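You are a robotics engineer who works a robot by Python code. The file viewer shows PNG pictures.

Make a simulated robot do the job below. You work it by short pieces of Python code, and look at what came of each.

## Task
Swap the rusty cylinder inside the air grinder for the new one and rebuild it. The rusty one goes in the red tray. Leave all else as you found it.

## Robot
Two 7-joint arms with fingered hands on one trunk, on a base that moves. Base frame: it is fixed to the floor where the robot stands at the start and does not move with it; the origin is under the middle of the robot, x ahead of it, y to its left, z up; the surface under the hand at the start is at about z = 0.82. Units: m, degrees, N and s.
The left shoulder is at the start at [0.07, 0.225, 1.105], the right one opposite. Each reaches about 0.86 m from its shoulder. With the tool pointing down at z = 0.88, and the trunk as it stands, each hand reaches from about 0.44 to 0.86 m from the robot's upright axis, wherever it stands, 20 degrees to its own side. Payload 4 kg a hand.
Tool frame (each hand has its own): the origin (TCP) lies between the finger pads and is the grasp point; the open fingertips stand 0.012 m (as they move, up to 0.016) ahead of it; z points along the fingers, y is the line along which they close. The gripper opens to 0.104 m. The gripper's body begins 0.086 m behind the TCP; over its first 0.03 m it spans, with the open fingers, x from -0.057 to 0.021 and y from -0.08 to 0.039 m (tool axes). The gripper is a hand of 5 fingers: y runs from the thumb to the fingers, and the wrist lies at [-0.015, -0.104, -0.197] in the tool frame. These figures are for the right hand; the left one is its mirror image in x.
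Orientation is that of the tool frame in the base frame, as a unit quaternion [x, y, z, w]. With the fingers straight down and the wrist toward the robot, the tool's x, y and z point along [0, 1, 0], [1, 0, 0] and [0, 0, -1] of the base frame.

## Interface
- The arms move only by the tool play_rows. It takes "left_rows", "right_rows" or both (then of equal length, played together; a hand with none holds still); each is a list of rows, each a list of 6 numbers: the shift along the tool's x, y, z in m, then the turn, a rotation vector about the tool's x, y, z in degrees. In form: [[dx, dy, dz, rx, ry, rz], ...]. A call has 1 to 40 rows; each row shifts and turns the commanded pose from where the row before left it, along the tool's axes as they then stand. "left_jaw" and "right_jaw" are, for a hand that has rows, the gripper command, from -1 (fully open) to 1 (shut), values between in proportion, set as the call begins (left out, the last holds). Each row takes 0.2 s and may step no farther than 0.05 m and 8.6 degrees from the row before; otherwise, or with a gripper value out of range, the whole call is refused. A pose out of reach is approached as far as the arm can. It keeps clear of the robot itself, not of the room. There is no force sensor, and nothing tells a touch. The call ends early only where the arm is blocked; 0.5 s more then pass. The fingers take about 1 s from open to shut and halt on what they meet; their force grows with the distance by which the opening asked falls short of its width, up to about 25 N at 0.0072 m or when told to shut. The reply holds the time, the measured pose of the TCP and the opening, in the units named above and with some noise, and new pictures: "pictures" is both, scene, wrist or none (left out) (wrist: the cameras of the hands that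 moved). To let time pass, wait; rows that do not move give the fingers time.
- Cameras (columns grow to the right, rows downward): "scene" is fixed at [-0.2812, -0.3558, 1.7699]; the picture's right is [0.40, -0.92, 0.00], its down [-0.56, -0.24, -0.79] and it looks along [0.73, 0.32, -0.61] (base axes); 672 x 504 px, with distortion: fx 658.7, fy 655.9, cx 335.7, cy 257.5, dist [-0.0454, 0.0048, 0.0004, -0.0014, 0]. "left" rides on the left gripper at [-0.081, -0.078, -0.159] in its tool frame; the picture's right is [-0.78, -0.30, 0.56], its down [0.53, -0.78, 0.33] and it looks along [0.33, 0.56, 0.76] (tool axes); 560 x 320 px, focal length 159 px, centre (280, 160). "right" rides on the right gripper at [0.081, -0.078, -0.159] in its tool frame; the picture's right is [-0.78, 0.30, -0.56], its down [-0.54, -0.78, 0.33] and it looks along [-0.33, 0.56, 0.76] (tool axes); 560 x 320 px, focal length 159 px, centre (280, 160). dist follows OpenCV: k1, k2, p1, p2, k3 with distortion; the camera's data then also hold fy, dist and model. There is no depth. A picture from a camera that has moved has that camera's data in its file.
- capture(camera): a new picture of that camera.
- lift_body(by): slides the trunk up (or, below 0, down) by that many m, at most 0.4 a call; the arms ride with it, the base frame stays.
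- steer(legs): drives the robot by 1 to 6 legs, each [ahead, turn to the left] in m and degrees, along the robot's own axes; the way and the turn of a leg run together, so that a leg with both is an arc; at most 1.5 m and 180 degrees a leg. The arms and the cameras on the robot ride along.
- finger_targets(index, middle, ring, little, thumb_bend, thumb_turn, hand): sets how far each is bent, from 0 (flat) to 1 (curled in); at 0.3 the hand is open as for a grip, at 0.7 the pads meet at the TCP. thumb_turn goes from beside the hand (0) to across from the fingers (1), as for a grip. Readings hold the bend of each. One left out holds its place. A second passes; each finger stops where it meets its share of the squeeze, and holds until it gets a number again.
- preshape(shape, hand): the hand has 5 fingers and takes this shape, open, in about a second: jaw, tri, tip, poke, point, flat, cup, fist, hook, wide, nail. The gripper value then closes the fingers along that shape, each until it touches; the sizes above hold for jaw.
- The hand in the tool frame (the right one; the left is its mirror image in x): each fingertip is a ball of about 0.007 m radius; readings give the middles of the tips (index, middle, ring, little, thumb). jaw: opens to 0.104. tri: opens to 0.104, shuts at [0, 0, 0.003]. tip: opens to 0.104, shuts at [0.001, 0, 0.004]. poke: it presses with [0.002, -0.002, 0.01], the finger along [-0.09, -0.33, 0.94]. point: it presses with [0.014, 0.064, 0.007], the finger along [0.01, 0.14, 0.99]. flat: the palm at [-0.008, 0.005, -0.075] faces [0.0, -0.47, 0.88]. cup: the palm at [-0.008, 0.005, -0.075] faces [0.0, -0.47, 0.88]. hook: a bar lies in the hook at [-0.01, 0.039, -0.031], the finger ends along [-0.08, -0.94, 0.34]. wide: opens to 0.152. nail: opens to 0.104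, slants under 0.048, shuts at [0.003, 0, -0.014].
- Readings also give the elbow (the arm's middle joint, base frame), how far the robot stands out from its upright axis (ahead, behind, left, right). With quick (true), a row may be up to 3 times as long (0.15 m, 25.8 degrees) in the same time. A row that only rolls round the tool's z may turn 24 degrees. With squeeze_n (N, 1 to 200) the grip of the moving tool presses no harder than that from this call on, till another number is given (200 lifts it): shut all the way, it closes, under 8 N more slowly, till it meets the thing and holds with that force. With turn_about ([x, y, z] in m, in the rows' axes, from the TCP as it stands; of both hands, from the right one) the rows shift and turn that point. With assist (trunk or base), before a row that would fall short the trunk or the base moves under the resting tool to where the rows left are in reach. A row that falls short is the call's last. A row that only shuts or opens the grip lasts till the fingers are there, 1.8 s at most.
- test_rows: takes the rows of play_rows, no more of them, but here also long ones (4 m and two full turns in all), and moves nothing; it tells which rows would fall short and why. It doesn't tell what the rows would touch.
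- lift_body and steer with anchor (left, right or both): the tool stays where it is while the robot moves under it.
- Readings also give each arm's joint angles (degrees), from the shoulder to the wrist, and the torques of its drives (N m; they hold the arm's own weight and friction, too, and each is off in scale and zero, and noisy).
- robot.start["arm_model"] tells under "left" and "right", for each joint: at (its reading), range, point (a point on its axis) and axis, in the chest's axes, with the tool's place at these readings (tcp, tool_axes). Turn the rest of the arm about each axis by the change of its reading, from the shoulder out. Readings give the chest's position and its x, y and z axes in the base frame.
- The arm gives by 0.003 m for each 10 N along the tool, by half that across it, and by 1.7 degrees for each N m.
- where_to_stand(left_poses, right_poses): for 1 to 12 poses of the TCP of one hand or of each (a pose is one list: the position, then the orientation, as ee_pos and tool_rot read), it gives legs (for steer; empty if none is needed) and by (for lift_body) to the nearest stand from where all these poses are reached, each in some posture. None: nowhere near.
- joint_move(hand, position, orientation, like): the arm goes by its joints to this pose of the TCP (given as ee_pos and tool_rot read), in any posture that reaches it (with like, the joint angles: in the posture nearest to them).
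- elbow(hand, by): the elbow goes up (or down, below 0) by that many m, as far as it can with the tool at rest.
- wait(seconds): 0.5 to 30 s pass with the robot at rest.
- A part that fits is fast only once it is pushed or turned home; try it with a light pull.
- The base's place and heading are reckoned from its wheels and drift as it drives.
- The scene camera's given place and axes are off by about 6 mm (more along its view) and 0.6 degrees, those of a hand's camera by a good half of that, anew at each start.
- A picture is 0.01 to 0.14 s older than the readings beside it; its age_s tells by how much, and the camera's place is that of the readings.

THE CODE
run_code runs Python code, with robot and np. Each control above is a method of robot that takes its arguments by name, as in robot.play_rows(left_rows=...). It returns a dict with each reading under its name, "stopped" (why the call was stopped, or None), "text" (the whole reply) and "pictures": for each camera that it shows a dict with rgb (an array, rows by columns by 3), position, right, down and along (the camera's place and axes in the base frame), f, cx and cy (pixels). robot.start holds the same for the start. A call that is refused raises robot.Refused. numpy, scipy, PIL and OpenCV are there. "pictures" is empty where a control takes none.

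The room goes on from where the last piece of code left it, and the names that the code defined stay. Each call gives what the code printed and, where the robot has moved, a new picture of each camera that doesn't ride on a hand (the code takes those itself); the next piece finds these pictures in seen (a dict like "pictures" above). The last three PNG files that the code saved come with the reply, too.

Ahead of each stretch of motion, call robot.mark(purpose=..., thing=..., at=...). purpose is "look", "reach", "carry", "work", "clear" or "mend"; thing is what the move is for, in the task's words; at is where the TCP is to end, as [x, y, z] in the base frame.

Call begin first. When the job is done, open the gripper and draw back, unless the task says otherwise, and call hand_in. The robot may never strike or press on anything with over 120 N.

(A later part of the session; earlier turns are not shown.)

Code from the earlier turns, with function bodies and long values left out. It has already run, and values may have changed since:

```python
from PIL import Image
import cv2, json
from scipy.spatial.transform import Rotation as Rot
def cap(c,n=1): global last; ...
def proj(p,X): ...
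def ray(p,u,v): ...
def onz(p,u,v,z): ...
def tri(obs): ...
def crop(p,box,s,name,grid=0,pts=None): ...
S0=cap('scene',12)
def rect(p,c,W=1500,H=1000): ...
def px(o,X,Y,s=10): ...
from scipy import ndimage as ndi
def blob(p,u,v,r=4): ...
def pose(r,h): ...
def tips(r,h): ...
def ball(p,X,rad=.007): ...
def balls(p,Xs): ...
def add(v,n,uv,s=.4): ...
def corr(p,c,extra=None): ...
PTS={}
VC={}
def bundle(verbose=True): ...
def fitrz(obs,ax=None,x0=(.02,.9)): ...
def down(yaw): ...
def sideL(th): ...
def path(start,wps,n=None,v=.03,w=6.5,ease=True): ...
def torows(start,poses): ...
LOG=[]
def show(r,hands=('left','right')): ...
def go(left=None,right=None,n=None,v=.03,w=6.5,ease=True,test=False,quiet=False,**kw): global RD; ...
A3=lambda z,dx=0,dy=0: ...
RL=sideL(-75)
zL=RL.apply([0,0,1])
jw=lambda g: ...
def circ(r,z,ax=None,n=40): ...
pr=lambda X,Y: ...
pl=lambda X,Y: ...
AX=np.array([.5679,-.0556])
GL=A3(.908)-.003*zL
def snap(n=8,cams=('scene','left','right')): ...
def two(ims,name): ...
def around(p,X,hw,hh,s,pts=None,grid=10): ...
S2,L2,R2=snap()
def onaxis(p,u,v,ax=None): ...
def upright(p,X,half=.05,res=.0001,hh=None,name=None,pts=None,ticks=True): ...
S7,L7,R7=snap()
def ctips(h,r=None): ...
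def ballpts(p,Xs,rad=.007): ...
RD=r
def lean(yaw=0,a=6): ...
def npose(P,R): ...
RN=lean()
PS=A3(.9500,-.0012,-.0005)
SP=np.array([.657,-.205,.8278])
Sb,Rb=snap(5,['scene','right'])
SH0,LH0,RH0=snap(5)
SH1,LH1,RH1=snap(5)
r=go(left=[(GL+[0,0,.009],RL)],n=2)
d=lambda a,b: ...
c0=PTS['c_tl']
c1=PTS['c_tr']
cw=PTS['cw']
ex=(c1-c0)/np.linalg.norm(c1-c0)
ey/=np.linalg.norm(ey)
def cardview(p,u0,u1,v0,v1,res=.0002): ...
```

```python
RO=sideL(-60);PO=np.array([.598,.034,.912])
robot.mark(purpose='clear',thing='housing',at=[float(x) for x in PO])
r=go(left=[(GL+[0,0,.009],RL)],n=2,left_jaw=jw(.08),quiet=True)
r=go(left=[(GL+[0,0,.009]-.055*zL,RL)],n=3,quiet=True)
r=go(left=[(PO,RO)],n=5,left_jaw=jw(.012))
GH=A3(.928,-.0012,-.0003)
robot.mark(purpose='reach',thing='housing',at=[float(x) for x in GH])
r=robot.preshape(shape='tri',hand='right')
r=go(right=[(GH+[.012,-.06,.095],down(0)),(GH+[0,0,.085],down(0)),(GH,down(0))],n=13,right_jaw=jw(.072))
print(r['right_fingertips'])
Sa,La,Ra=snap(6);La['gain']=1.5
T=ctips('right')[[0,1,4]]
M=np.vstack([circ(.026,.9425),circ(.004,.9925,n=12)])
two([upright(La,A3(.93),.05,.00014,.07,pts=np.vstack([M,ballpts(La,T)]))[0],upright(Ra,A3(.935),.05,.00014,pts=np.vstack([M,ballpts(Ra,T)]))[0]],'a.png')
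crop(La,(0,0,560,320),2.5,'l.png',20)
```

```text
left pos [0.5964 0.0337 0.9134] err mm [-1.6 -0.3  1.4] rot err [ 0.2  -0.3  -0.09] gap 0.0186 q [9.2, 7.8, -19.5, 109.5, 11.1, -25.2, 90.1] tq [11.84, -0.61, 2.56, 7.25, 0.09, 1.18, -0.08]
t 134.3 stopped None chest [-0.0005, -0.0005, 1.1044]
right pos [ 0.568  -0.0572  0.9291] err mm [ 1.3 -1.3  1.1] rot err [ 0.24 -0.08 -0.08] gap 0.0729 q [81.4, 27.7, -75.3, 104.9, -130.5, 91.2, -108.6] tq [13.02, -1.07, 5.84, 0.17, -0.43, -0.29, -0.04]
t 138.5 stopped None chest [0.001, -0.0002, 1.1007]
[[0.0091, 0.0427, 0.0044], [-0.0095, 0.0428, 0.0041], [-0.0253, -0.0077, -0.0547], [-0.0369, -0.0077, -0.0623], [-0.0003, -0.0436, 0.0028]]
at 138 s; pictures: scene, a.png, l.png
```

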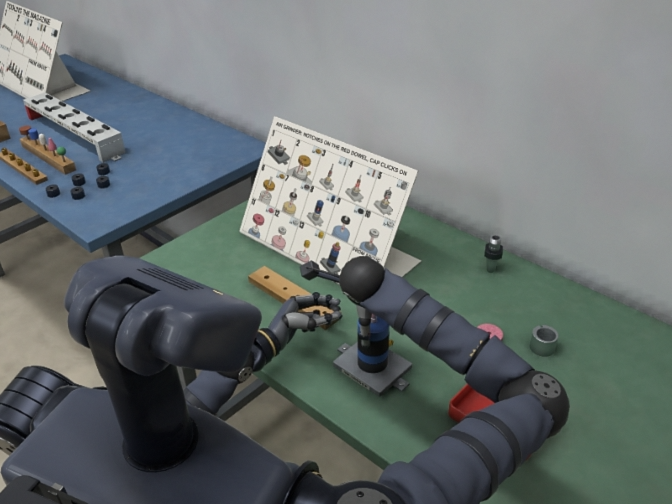

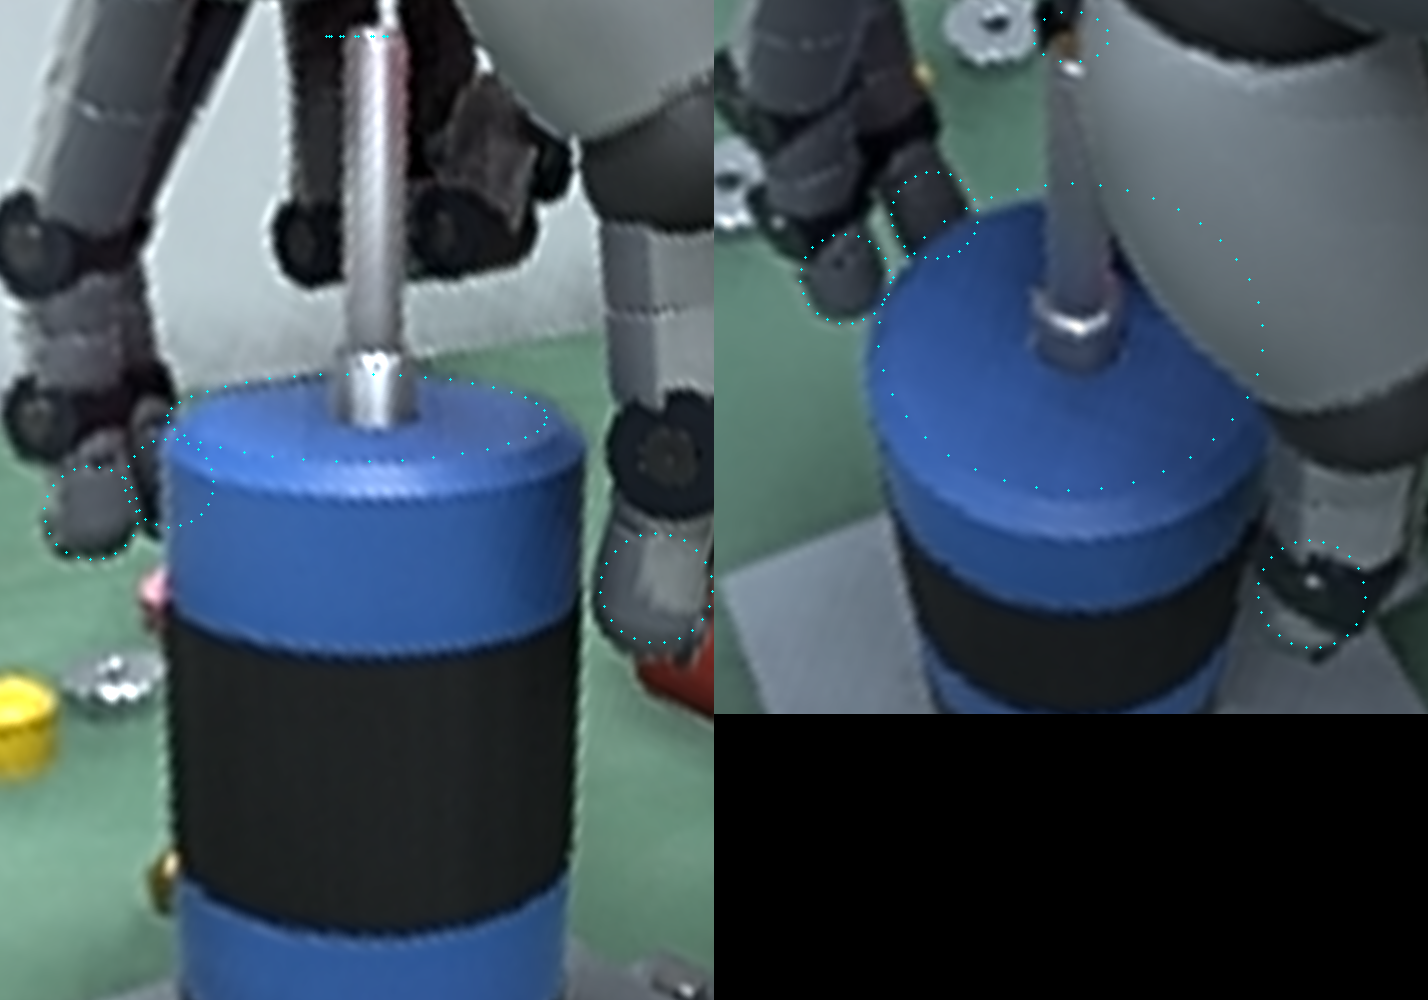

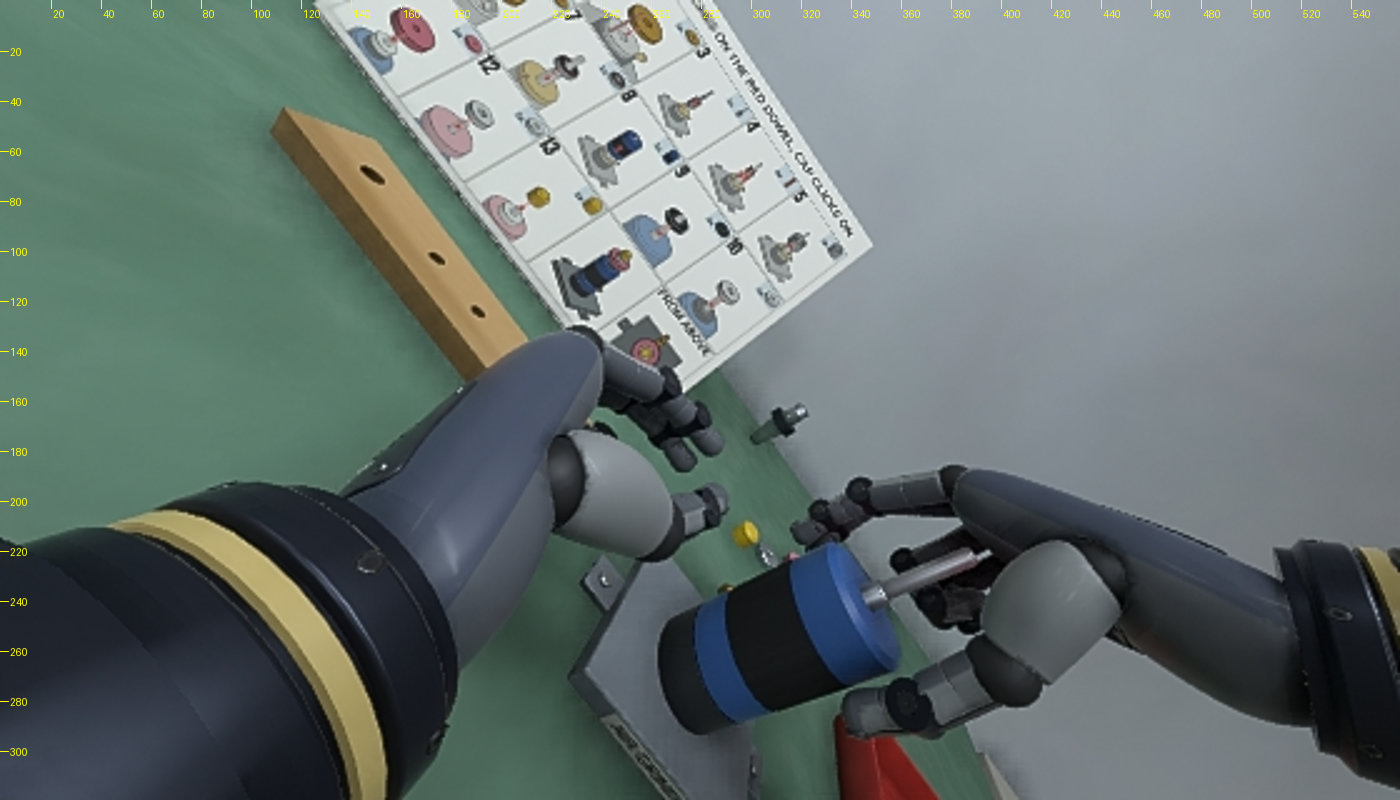

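```python
print(RD['robot x, y, heading'],RD['chest axes'])
for nme,p in(('L',La),('R',Ra)):
    for i in range(5):
        u=proj(p,PTS['h%d'%i])[0]
        if 8<u[0]<550 and 8<u[1]<310: print(nme,i,u.round(1),(np.array(blob(p,*u,r=6))-u).round(1))
pts=np.array([PTS[k] for k in PTS])
crop(La,(200,200,380,320),7,'l.png',10,proj(La,np.vstack([pts,circ(.029,.83),circ(.029,.855)])))
crop(Ra,(130,90,310,270),6,'r.png',10,proj(Ra,np.vstack([pts,circ(.029,.83),circ(.029,.855)])))
```

```text
[-0.0001, -0.0013, -0.0] [[1.0, 0.0, -0.0003], [0.0, 1.0, 0.0001], [0.0003, -0.0001, 1.0]]
L 0 [148.4  69.4] [-0.1  0.1]
L 1 [174.1 102.5] [0.1 0.4]
L 2 [190.6 123.9] [0.1 0.3]
L 3 [206.7 144.7] [-9.7  7.6]
L 4 [222.4 165. ] [ 2.  11.8]
R 0 [115.4  17.1] [-0.2  0.6]
R 1 [144.5  50.1] [-0.3  0.6]
R 2 [162.9  71. ] [-0.2  0.6]
R 3 [180.6  91.1] [5.8 3.7]
R 4 [197.5 110.4] [-0.1  1.3]
at 138 s; pictures: l.png, r.png
```

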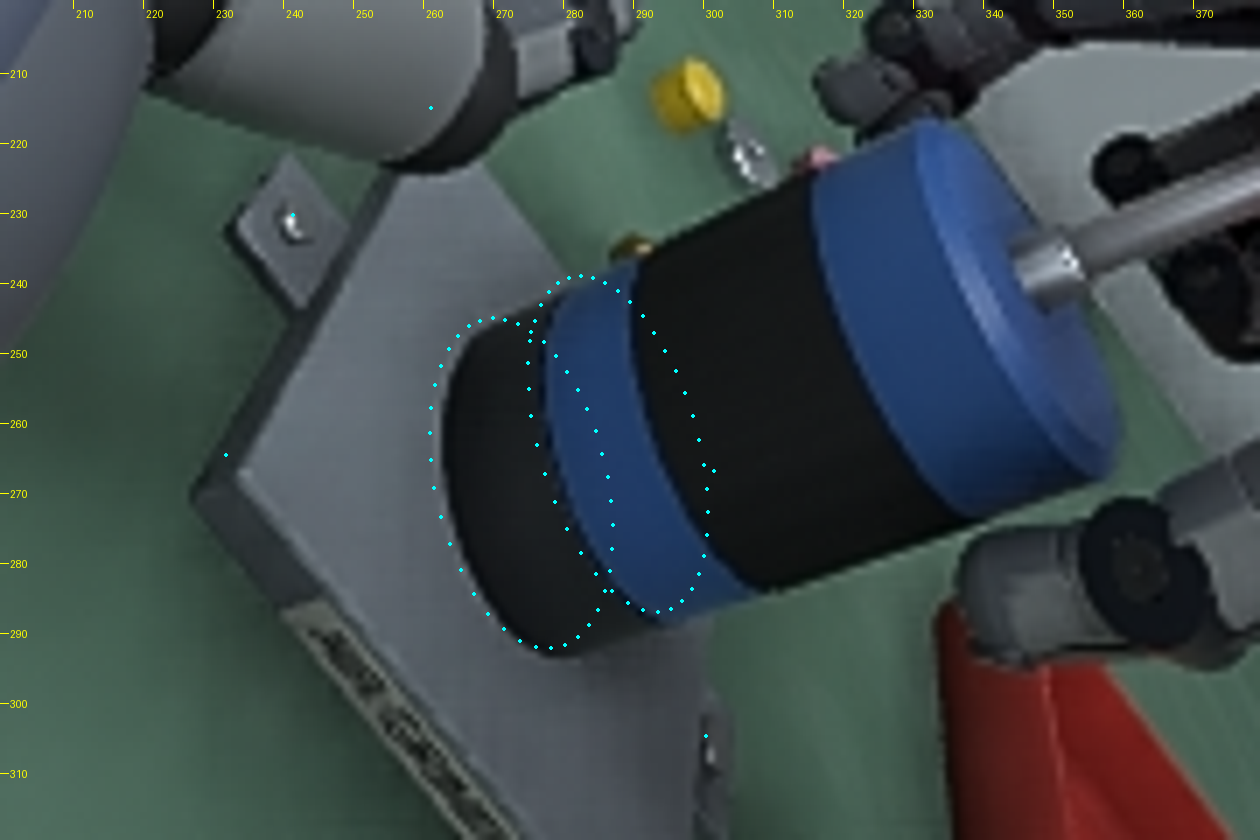

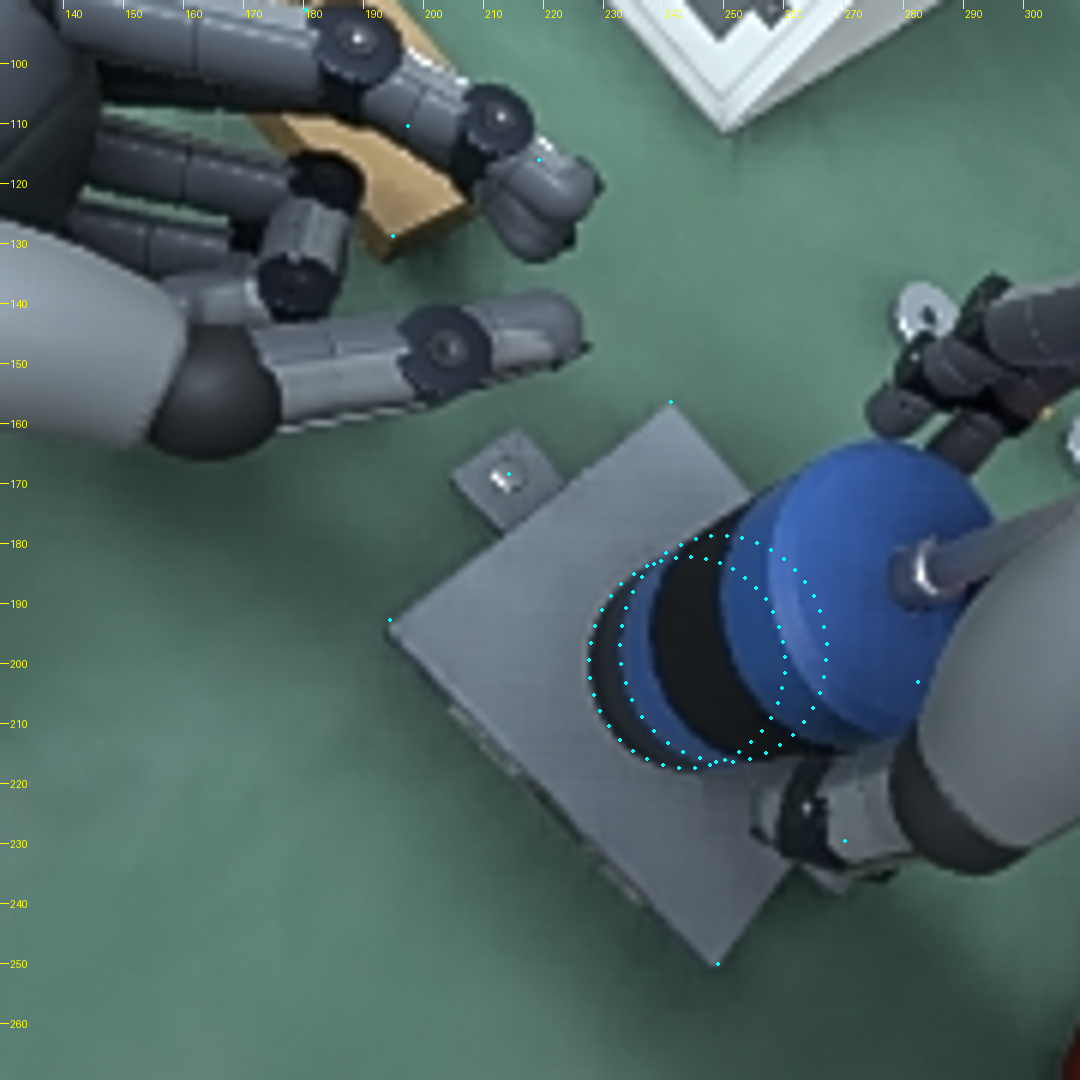

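```python
GH=GH+[-.001,0,0]
r=go(right=[(GH,down(0))],n=5,right_jaw=1,squeeze_n=200,ease=False)
print(r['right_fingertips'])
SH2,LH2,RH2=snap(4);LH2['gain']=1.5
robot.mark(purpose='work',thing='housing, pull it out of its seat',at=[float(x) for x in GH+[0,0,.010]])
r=go(right=[(GH+[0,0,.010],down(0))],n=5,ease=False)
print(r['right_fingertips'])
SH3,LH3,RH3=snap(4);LH3['gain']=1.5
two([upright(LH2,A3(.915),.05,.00015,.085)[0],upright(LH3,A3(.915),.05,.00015,.085)[0]],'a.png')
```

```text
right pos [ 0.5679 -0.057   0.929 ] err mm [ 2.2 -1.1  1. ] rot err [ 0.24 -0.08 -0.16] gap 0.0452 q [81.4, 27.7, -75.3, 105.0, -130.5, 91.4, -108.4] tq [13.52, -2.04, 5.98, 1.01, 0.01, -0.36, -0.05]
t 140.8 stopped None chest [0.0015, -0.0003, 1.1007]
[[0.0093, 0.0311, 0.004], [-0.009, 0.0304, 0.0046], [-0.0249, -0.0073, -0.0632], [-0.0363, -0.0071, -0.0681], [-0.0003, -0.0342, 0.003]]
right pos [ 0.5682 -0.0583  0.9295] err mm [ 2.5 -2.4 -8.5] rot err [-0.08  0.41  0.  ] gap 0.0434 q [81.8, 27.5, -75.2, 104.9, -129.9, 91.9, -108.5] tq [18.85, -1.86, 10.5, 1.69, -0.85, -0.99, 0.09]
t 142.2 stopped None chest [0.0031, 0.0005, 1.1015]
[[0.0093, 0.0311, 0.004], [-0.009, 0.0304, 0.0046], [-0.0245, -0.0042, -0.0655], [-0.0375, -0.0048, -0.0707], [-0.0003, -0.0342, 0.003]]
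at 142 s; pictures: scene, a.png
```

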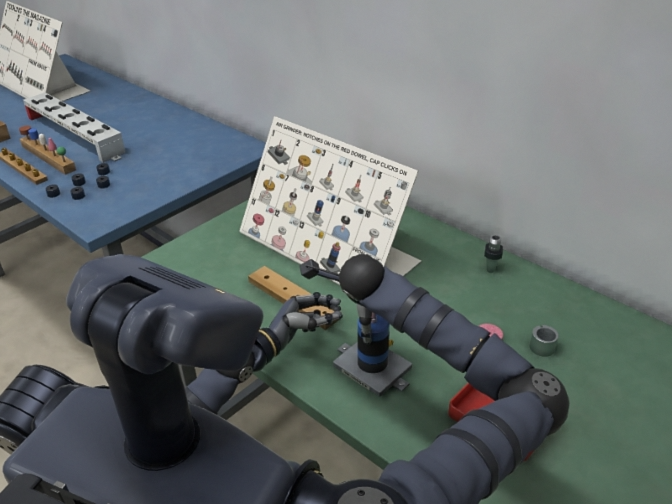

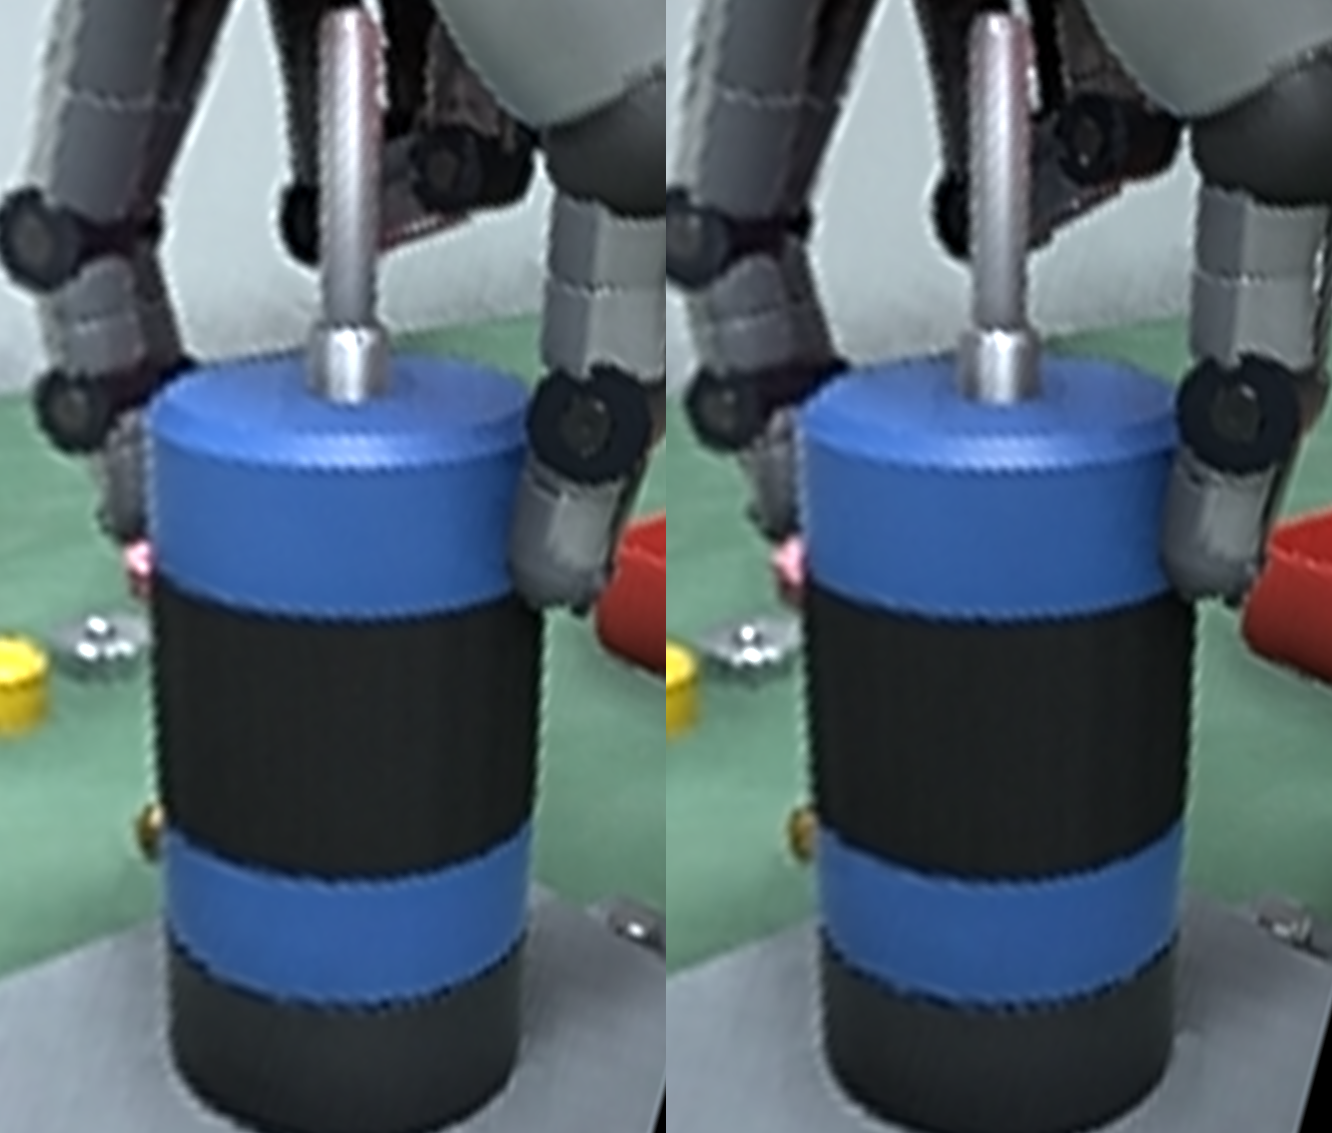

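```python
robot.mark(purpose='work',thing='housing, pull it out of its seat',at=[float(x) for x in GH+[0,0,.022]])
for dz in(.014,.018,.022):
    r=go(right=[(GH+[0,0,dz],down(0))],n=2,ease=False)
    if r['right_ee_pos'][2]>GH[2]+.007 or r['stopped']: break
print(r['right_fingertips'])
SH3,LH3,RH3=snap(4);LH3['gain']=1.5
two([upright(LH2,A3(.915),.05,.00015,.085)[0],upright(LH3,A3(.915),.05,.00015,.085)[0]],'a.png')
```

```text
right pos [ 0.5682 -0.0586  0.93  ] err mm [  2.5  -2.7 -12. ] rot err [-0.24  0.57  0.  ] gap 0.0432 q [82.0, 27.6, -75.2, 105.0, -129.6, 92.0, -108.6] tq [21.19, -0.78, 12.5, 1.95, -1.04, -0.47, 0.06]
t 142.8 stopped None chest [0.003, 0.0009, 1.1007]
right pos [ 0.5673 -0.0577  0.9301] err mm [  1.6  -1.8 -15.9] rot err [-0.41  0.89  0.  ] gap 0.0432 q [82.2, 27.5, -75.2, 104.9, -129.2, 92.3, -108.8] tq [22.88, -1.07, 13.72, 1.47, -1.36, -0.46, -0.01]
t 143.4 stopped None chest [0.0033, -0.0002, 1.1018]
right pos [ 0.5665 -0.0572  0.9342] err mm [  0.8  -1.3 -15.8] rot err [-0.57  1.05 -0.16] gap 0.0426 q [82.6, 27.4, -75.0, 104.7, -128.6, 92.8, -109.0] tq [22.71, -1.87, 13.65, 1.67, -1.45, -1.51, 0.09]
t 144.2 stopped None chest [0.0031, -0.0007, 1.1019]
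[[0.009, 0.0312, 0.0038], [-0.0077, 0.0305, 0.0042], [-0.0245, -0.0042, -0.0655], [-0.0375, -0.0048, -0.0707], [-0.0003, -0.0342, 0.003]]
at 144 s; pictures: scene, a.png
```

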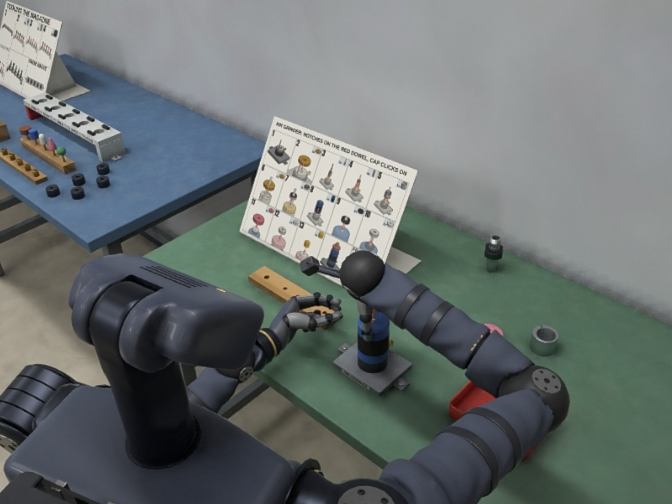

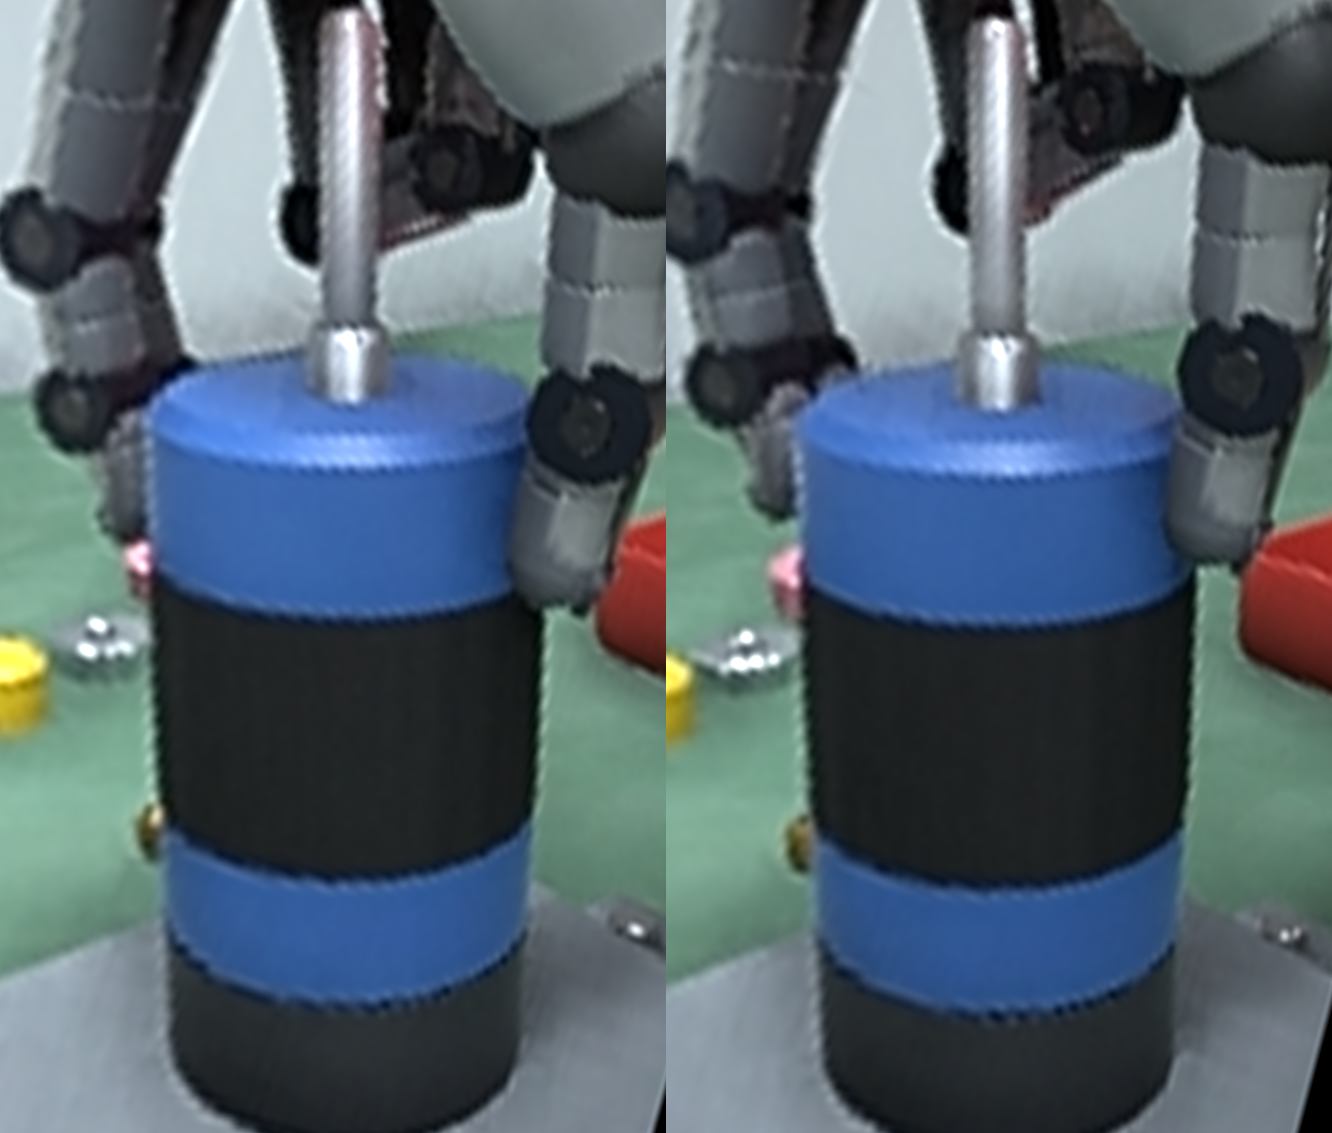

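```python
GH2=GH+[0,0,.0055]
robot.mark(purpose='mend',thing='housing, ease the pull',at=[float(x) for x in GH2])
r=go(right=[(GH2,down(0))],n=3)
AM=robot.start['arm_model']
def fk(h,q,chest=(0,0,1.105)):
    m=AM[h];dq=np.radians(np.array(q)-m['at']);R=Rot.identity();t=np.zeros(3);P=[];A=[]
    for i in range(7):
        p=np.array(m['point'][i]);a=np.array(m['axis'][i]);a=a/np.linalg.norm(a)
        P.append(R.apply(p)+t);A.append(R.apply(a))
        Ri=Rot.from_rotvec(a*dq[i]);t=t+R.apply(p-Ri.apply(p));R=R*Ri
    tcp=R.apply(m['tcp'])+t;Rt=R*Rot.from_matrix(np.array(m['tool_axes']).T)
    P=np.array(P);A=np.array(A)
    J=np.vstack([np.cross(A,tcp-P).T,A.T])
    return tcp+chest,Rt,J,P+chest
def wrench(h,r,r0):
    _,_,J,_=fk(h,r[h+'_joint angles'])
    dt=np.array(r[h+'_joint torques'])-np.array(r0[h+'_joint torques'])
    w=1/np.array([.5,.5,.4,.4,.15,.2,.05])
    return np.linalg.lstsq(J.T*w[:,None],dt*w,rcond=None)[0].round(2)
idx=[i for i,(c,x) in enumerate(LOG) if abs(x['time_s']-138.5)<.06][0]
RREF=LOG[idx][1]
for c,x in LOG[idx:]: print(x['time_s'],wrench('right',x,RREF),fk('right',x['right_joint angles'],np.array(x['chest position']))[0].round(4),x['right_ee_pos'])
for t0,t1 in((23.3,25.2),(127.8,129.3)):
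    a=[x for c,x in LOG if abs(x['time_s']-t0)<.06][0];b=[x for c,x in LOG if abs(x['time_s']-t1)<.06][0];print('left',wrench('left',b,a))
```

```text
right pos [ 0.5682 -0.0577  0.9335] err mm [ 2.5 -1.8  0. ] rot err [-0.16  0.16 -0.16] gap 0.0428 q [82.1, 27.6, -75.2, 104.8, -129.6, 91.9, -108.6] tq [13.79, -2.41, 6.48, 1.33, 0.09, -0.54, -0.04]
t 145.1 stopped None chest [0.0018, -0.0007, 1.1017]
138.5 [0. 0. 0. 0. 0. 0.] [ 0.5684 -0.0568  0.9279] [0.568, -0.0572, 0.9291]
140.8 [-2.17  1.35  1.59 -0.15  0.13 -0.06] [ 0.5683 -0.0572  0.9278] [0.5679, -0.057, 0.929]
142.2 [-2.92 -0.47 12.79  0.4   0.13  0.21] [ 0.5687 -0.056   0.9314] [0.5682, -0.0583, 0.9295]
142.8 [-5.26 -3.73 19.03  0.51  0.3   0.22] [ 0.5679 -0.0562  0.9317] [0.5682, -0.0586, 0.93]
143.4 [-2.68 -2.14 22.94  0.03  0.88  0.09] [ 0.5673 -0.0575  0.9336] [0.5673, -0.0577, 0.9301]
144.2 [-1.32 -0.71 20.9   0.6   0.5   0.44] [ 0.5667 -0.0586  0.937 ] [0.5665, -0.0572, 0.9342]
145.1 [-2.74  1.62  2.53 -0.04  0.13  0.03] [ 0.568  -0.0581  0.9335] [0.5682, -0.0577, 0.9335]
left [ 4.13  4.85 25.32  1.44  1.16 -1.31]
left [ 5.71  1.52 15.89  0.67  0.46 -2.09]
at 145 s; pictures: scene
```

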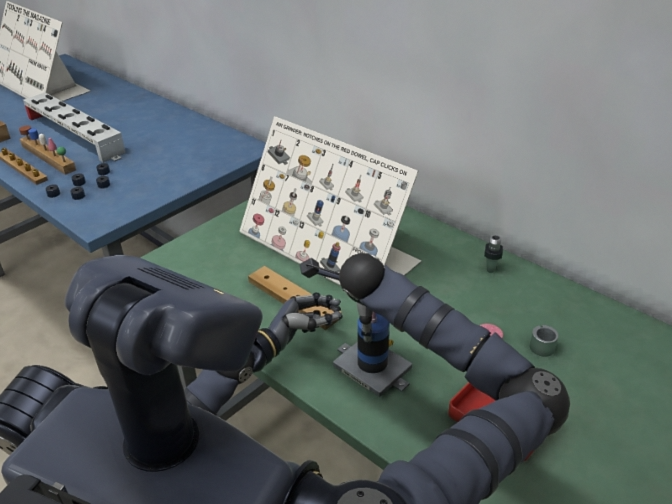

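```python
GH2=GH2+[.001,-.0005,0]
robot.mark(purpose='work',thing='housing, try whether it turns',at=[float(x) for x in GH2])
Lt0,Rt0=snap(6,['left','right'])
for a in(4,8):
    r=go(right=[(GH2,down(a))],n=2,ease=False)
    print(wrench('right',r,RREF),r['right_fingertips'])
Lt1,Rt1=snap(6,['left','right']);Lt0['gain']=Lt1['gain']=2
two([upright(Lt0,A3(.915),.05,.00015,.085)[0],upright(Lt1,A3(.915),.05,.00015,.085)[0]],'a.png')
```

```text
right pos [ 0.5672 -0.059   0.9329] err mm [ 0.5 -2.6 -0.6] rot err [-0.01  0.32 -0.27] gap 0.0431 q [82.0, 28.8, -75.0, 105.0, -128.5, 89.1, -112.5] tq [13.83, -1.93, 6.93, 1.19, -0.24, -1.22, -0.15]
t 146.0 stopped None chest [0.0015, -0.0009, 1.1014]
[-1.12 -0.17  1.6   0.69 -0.19  0.64] [[0.0083, 0.0313, 0.0039], [-0.0088, 0.0297, 0.0046], [-0.0245, -0.0042, -0.0655], [-0.0375, -0.0048, -0.0707], [0.0029, -0.035, 0.0028]]
right pos [ 0.5671 -0.0591  0.933 ] err mm [ 0.4 -2.7 -0.5] rot err [ 0.15  0.17 -0.62] gap 0.0431 q [81.8, 29.9, -74.7, 105.3, -127.4, 86.7, -116.1] tq [13.65, -2.39, 7.03, 1.75, 0.03, -1.29, -0.35]
t 146.8 stopped None chest [0.0019, -0.0009, 1.1014]
[-2.27 -0.19  1.96  0.69 -0.17  0.88] [[0.0085, 0.0308, 0.0039], [-0.0088, 0.0297, 0.0046], [-0.0245, -0.0042, -0.0655], [-0.0375, -0.0048, -0.0707], [0.0029, -0.035, 0.0028]]
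at 147 s; pictures: scene, a.png
```

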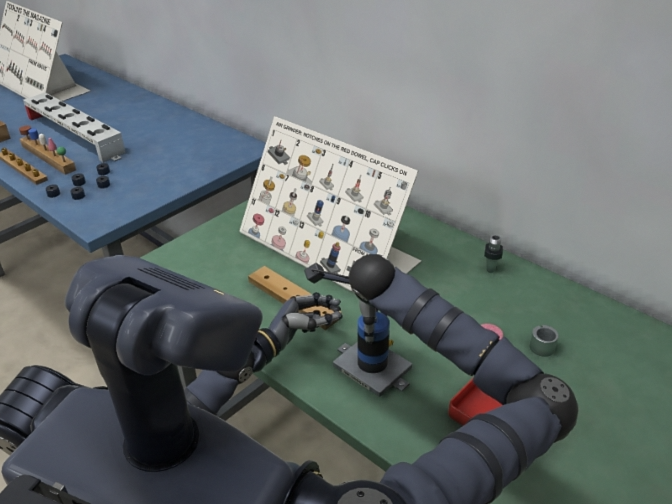

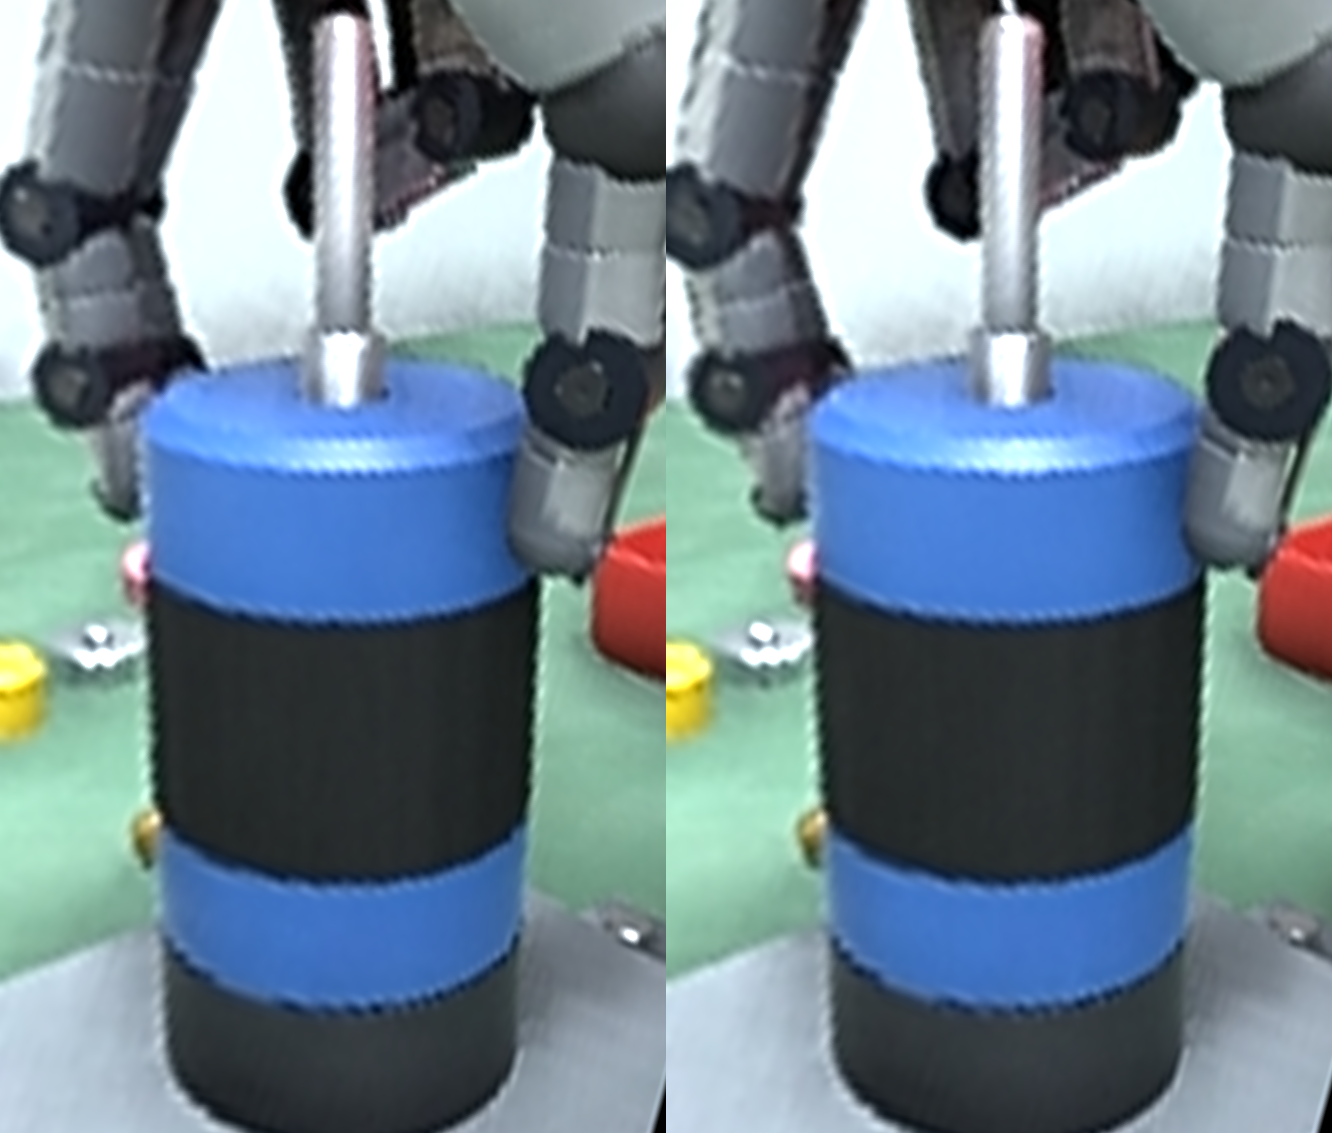

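```python
def unwrap(p,ax,r,a0,a1,z0,z1,res=.0002):
    aa,zz=np.meshgrid(np.radians(np.arange(a0,a1,np.degrees(res/r))),np.arange(z1,z0,-res))
    X=np.stack([ax[0]+r*np.cos(aa),ax[1]+r*np.sin(aa),zz],-1).reshape(-1,3)
    uv=proj(p,X).astype(np.float32).reshape(*aa.shape,2)
    return cv2.remap(p['rgbf'],uv[...,0],uv[...,1],cv2.INTER_CUBIC)
Lt2=snap(40,['left'])[0]
ims=[]
for p in(LH2,Lt0,Lt2):
    u=unwrap(p,AX+[-.0012,-.0007],.029,52,192,.845,.945,.00015).mean(2)
    u=u/ndi.gaussian_filter(u,14)
    ims.append(Image.fromarray(np.clip(128+(u-1)*1400,0,255).astype(np.uint8)).convert('RGB'))
two(ims,'a.png')
Rt2=snap(30,['right'])[0]
ims=[]
for p in(RH2,Rt0,Rt2):
    xx,yy=np.meshgrid(np.arange(-.035,.035,.00015),np.arange(-.035,.035,.00015))
    X=np.stack([AX[0]-yy,AX[1]-xx,.9425+0*xx],-1).reshape(-1,3);uv=proj(p,X).astype(np.float32).reshape(*xx.shape,2)
    u=cv2.remap(p['rgbf'],uv[...,0],uv[...,1],cv2.INTER_CUBIC).mean(2);u=u/ndi.gaussian_filter(u,14)
    ims.append(Image.fromarray(np.clip(128+(u-1)*1400,0,255).astype(np.uint8)).convert('RGB'))
two(ims,'b.png')
```

```text
at 147 s; pictures: a.png, b.png
```

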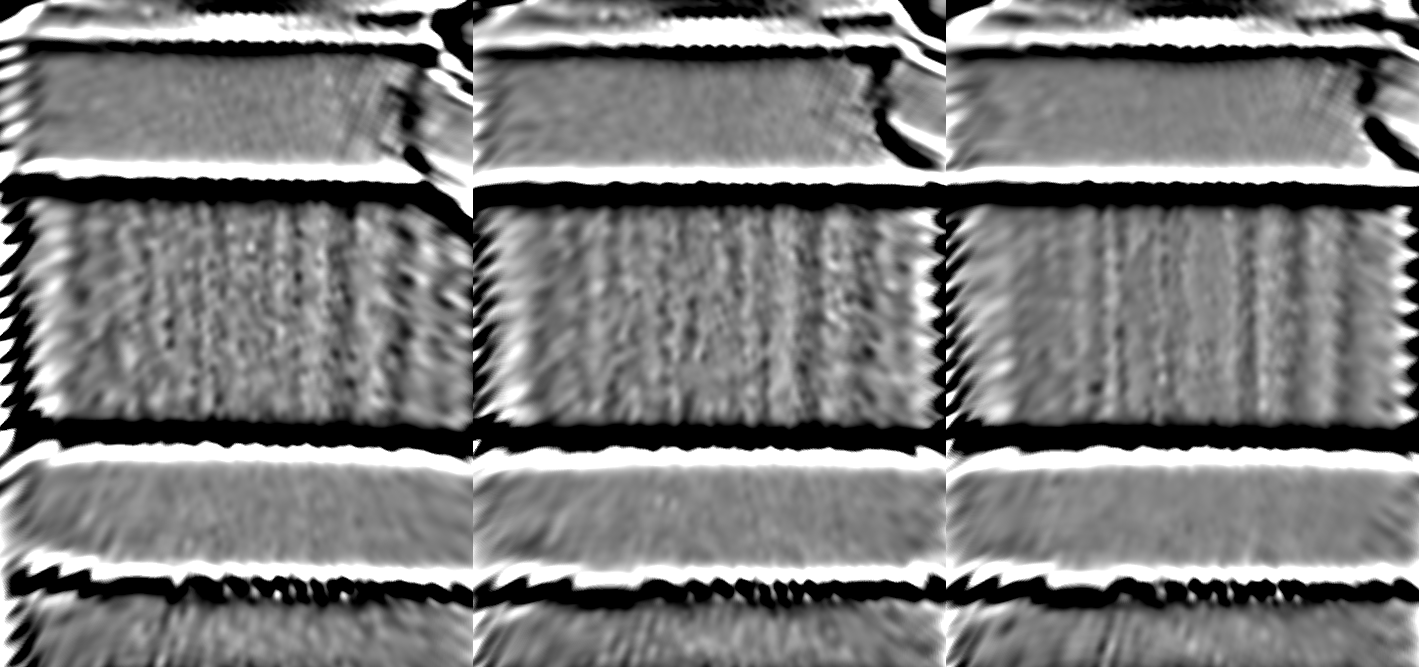

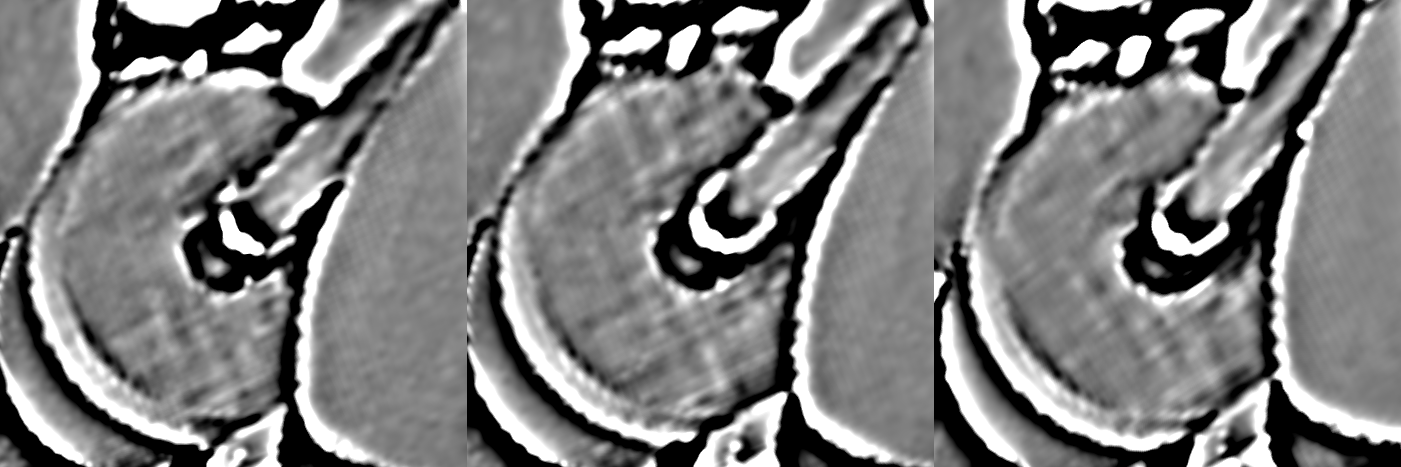

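```python
import matplotlib; matplotlib.use('Agg'); import matplotlib.pyplot as plt
def bandprof(p):
    # centre the axis on the silhouette first
    d=A3(.9)-p['position'];d[2]=0;d/=np.linalg.norm(d);a=np.cross(d,[0,0,1.])
    s=np.arange(-.04,.04,.0001);g=0
    for z in np.arange(.888,.905,.001):
        uv=proj(p,A3(z)+s[:,None]*a).astype(np.float32);g=g+cv2.remap(p['rgbf'],uv[None,:,0],uv[None,:,1],cv2.INTER_CUBIC)[0,:,1]
    gr=np.gradient(ndi.gaussian_filter1d(g,4));l=s[:250][np.argmin(gr[:250])];rr=s[550:][np.argmax(gr[550:])]
    ax=AX+a[:2]*(l+rr)/2
    u=unwrap(p,ax,.0292,62,182,.886,.912,.00015).mean(2).mean(0)
    return u/ndi.gaussian_filter1d(u,25)-1,(l+rr)/2,rr-l
plt.figure(figsize=(14,7))
for i,(n,p) in enumerate((('open',La),('grip',LH2),('pull',LH3),('t0',Lt0),('t8',Lt1),('t8b',Lt2))):
    u,c,w=bandprof(p);print(n,c,w);plt.plot(np.linspace(62,182,len(u)),u+.06*i,label=n)
plt.legend();plt.grid();plt.ylim(-.06,.38);plt.savefig('a.png')
```

```text
Traceback (most recent call last):
  File "code53", line 2, in <module>
    import matplotlib; matplotlib.use('Agg'); import matplotlib.pyplot as plt
    ^^^^^^^^^^^^^^^^^
ModuleNotFoundError: No module named 'matplotlib'
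at 147 s; pictures: none, as the robot has not moved
```

```python
from PIL import ImageDraw
def bandprof(p):
    d=A3(.9)-p['position'];d[2]=0;d/=np.linalg.norm(d);a=np.cross(d,[0,0,1.])
    s=np.arange(-.04,.04,.0001);g=0
    for z in np.arange(.888,.905,.001):
        uv=proj(p,A3(z)+s[:,None]*a).astype(np.float32);g=g+cv2.remap(p['rgbf'],uv[None,:,0].copy(),uv[None,:,1].copy(),cv2.INTER_CUBIC)[0,:,1]
    gr=np.gradient(ndi.gaussian_filter1d(g,4));l=s[:250][np.argmin(gr[:250])];rr=s[550:][np.argmax(gr[550:])]
    ax=AX+a[:2]*(l+rr)/2
    u=unwrap(p,ax,.0292,62,182,.886,.912,.00015).mean(2).mean(0)
    return u/ndi.gaussian_filter1d(u,25)-1,(l+rr)/2,rr-l
im=Image.new('RGB',(1260,900),'white');dr=ImageDraw.Draw(im)
for x in range(70,182,10): dr.line([(x-62)*10+30,0,(x-62)*10+30,900],fill=(220,220,220));dr.text(((x-62)*10+30,0),str(x),fill='black')
for i,(n,p) in enumerate((('open',La),('grip',LH2),('pull',LH3),('t0',Lt0),('t8',Lt1),('t8b',Lt2))):
    u,c,w=bandprof(p);print(n,c,w)
    dr.line(list(zip(np.linspace(30,1230,len(u)),90+140*i-u*2000)),fill='blue');dr.text((0,90+140*i),n,fill='red')
im.save('a.png')
```

```text
open 0.002200000000001208 0.05980000000000171
grip 0.0020500000000012036 0.059900000000001716
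pull -0.00024999999999886224 0.059900000000001716
t0 0.0013500000000011836 0.05970000000000171
t8 0.001400000000001185 0.05960000000000171
t8b 0.001400000000001185 0.05960000000000171
at 147 s; pictures: a.png
```

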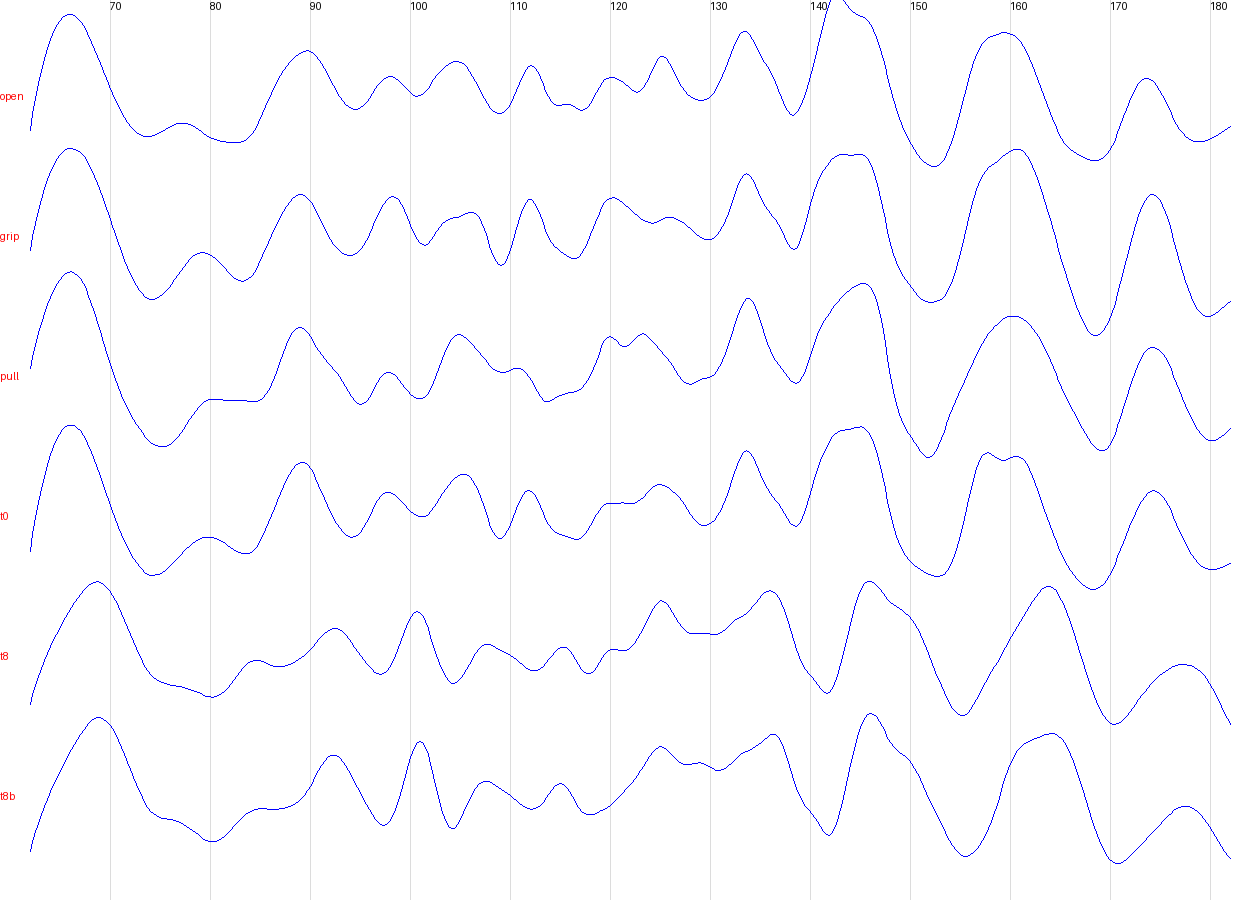

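```python
robot.mark(purpose='work',thing='housing, turn it left to free it',at=[float(x) for x in GH2+[0,0,.004]])
r=go(right=[(GH2+[0,0,.004],down(24))],n=5,ease=False)
print(wrench('right',r,RREF),r['right_fingertips'])
Lt3=snap(20,['left'])[0];Lt3['gain']=1.6
def profs(lst):
    im=Image.new('RGB',(1260,150*len(lst)+60),'white');dr=ImageDraw.Draw(im)
    for x in range(70,182,10): dr.line([(x-62)*10+30,0,(x-62)*10+30,900],fill=(220,220,220));dr.text(((x-62)*10+30,0),str(x),fill='black')
    for i,(n,p) in enumerate(lst):
        u,c,w=bandprof(p)
        dr.line(list(zip(np.linspace(30,1230,len(u)),90+140*i-u*2000)),fill='blue');dr.text((0,90+140*i),n,fill='red')
    im.save('b.png')
profs([('t0',Lt0),('t8',Lt2),('t24',Lt3)])
two([upright(Lt0,A3(.915),.05,.00015,.085)[0],upright(Lt3,A3(.915),.05,.00015,.085)[0]],'a.png')
```

```text
right pos [ 0.5684 -0.0561  0.9331] err mm [ 1.7  0.3 -4.4] rot err [ 0.09  0.35 -0.08] gap 0.0422 q [81.2, 33.1, -73.4, 104.4, -120.5, 76.9, -134.1] tq [16.86, -0.25, 9.85, 0.81, -0.56, -1.55, -0.11]
t 148.3 stopped None chest [0.0017, -0.0005, 1.0999]
[-0.97 -4.47  7.99  1.39 -0.11  0.9 ] [[0.0109, 0.03, 0.0031], [-0.0074, 0.0295, 0.0048], [-0.0245, -0.0042, -0.0655], [-0.0375, -0.0048, -0.0707], [-0.003, -0.0344, 0.0029]]
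at 148 s; pictures: scene, b.png, a.png
```

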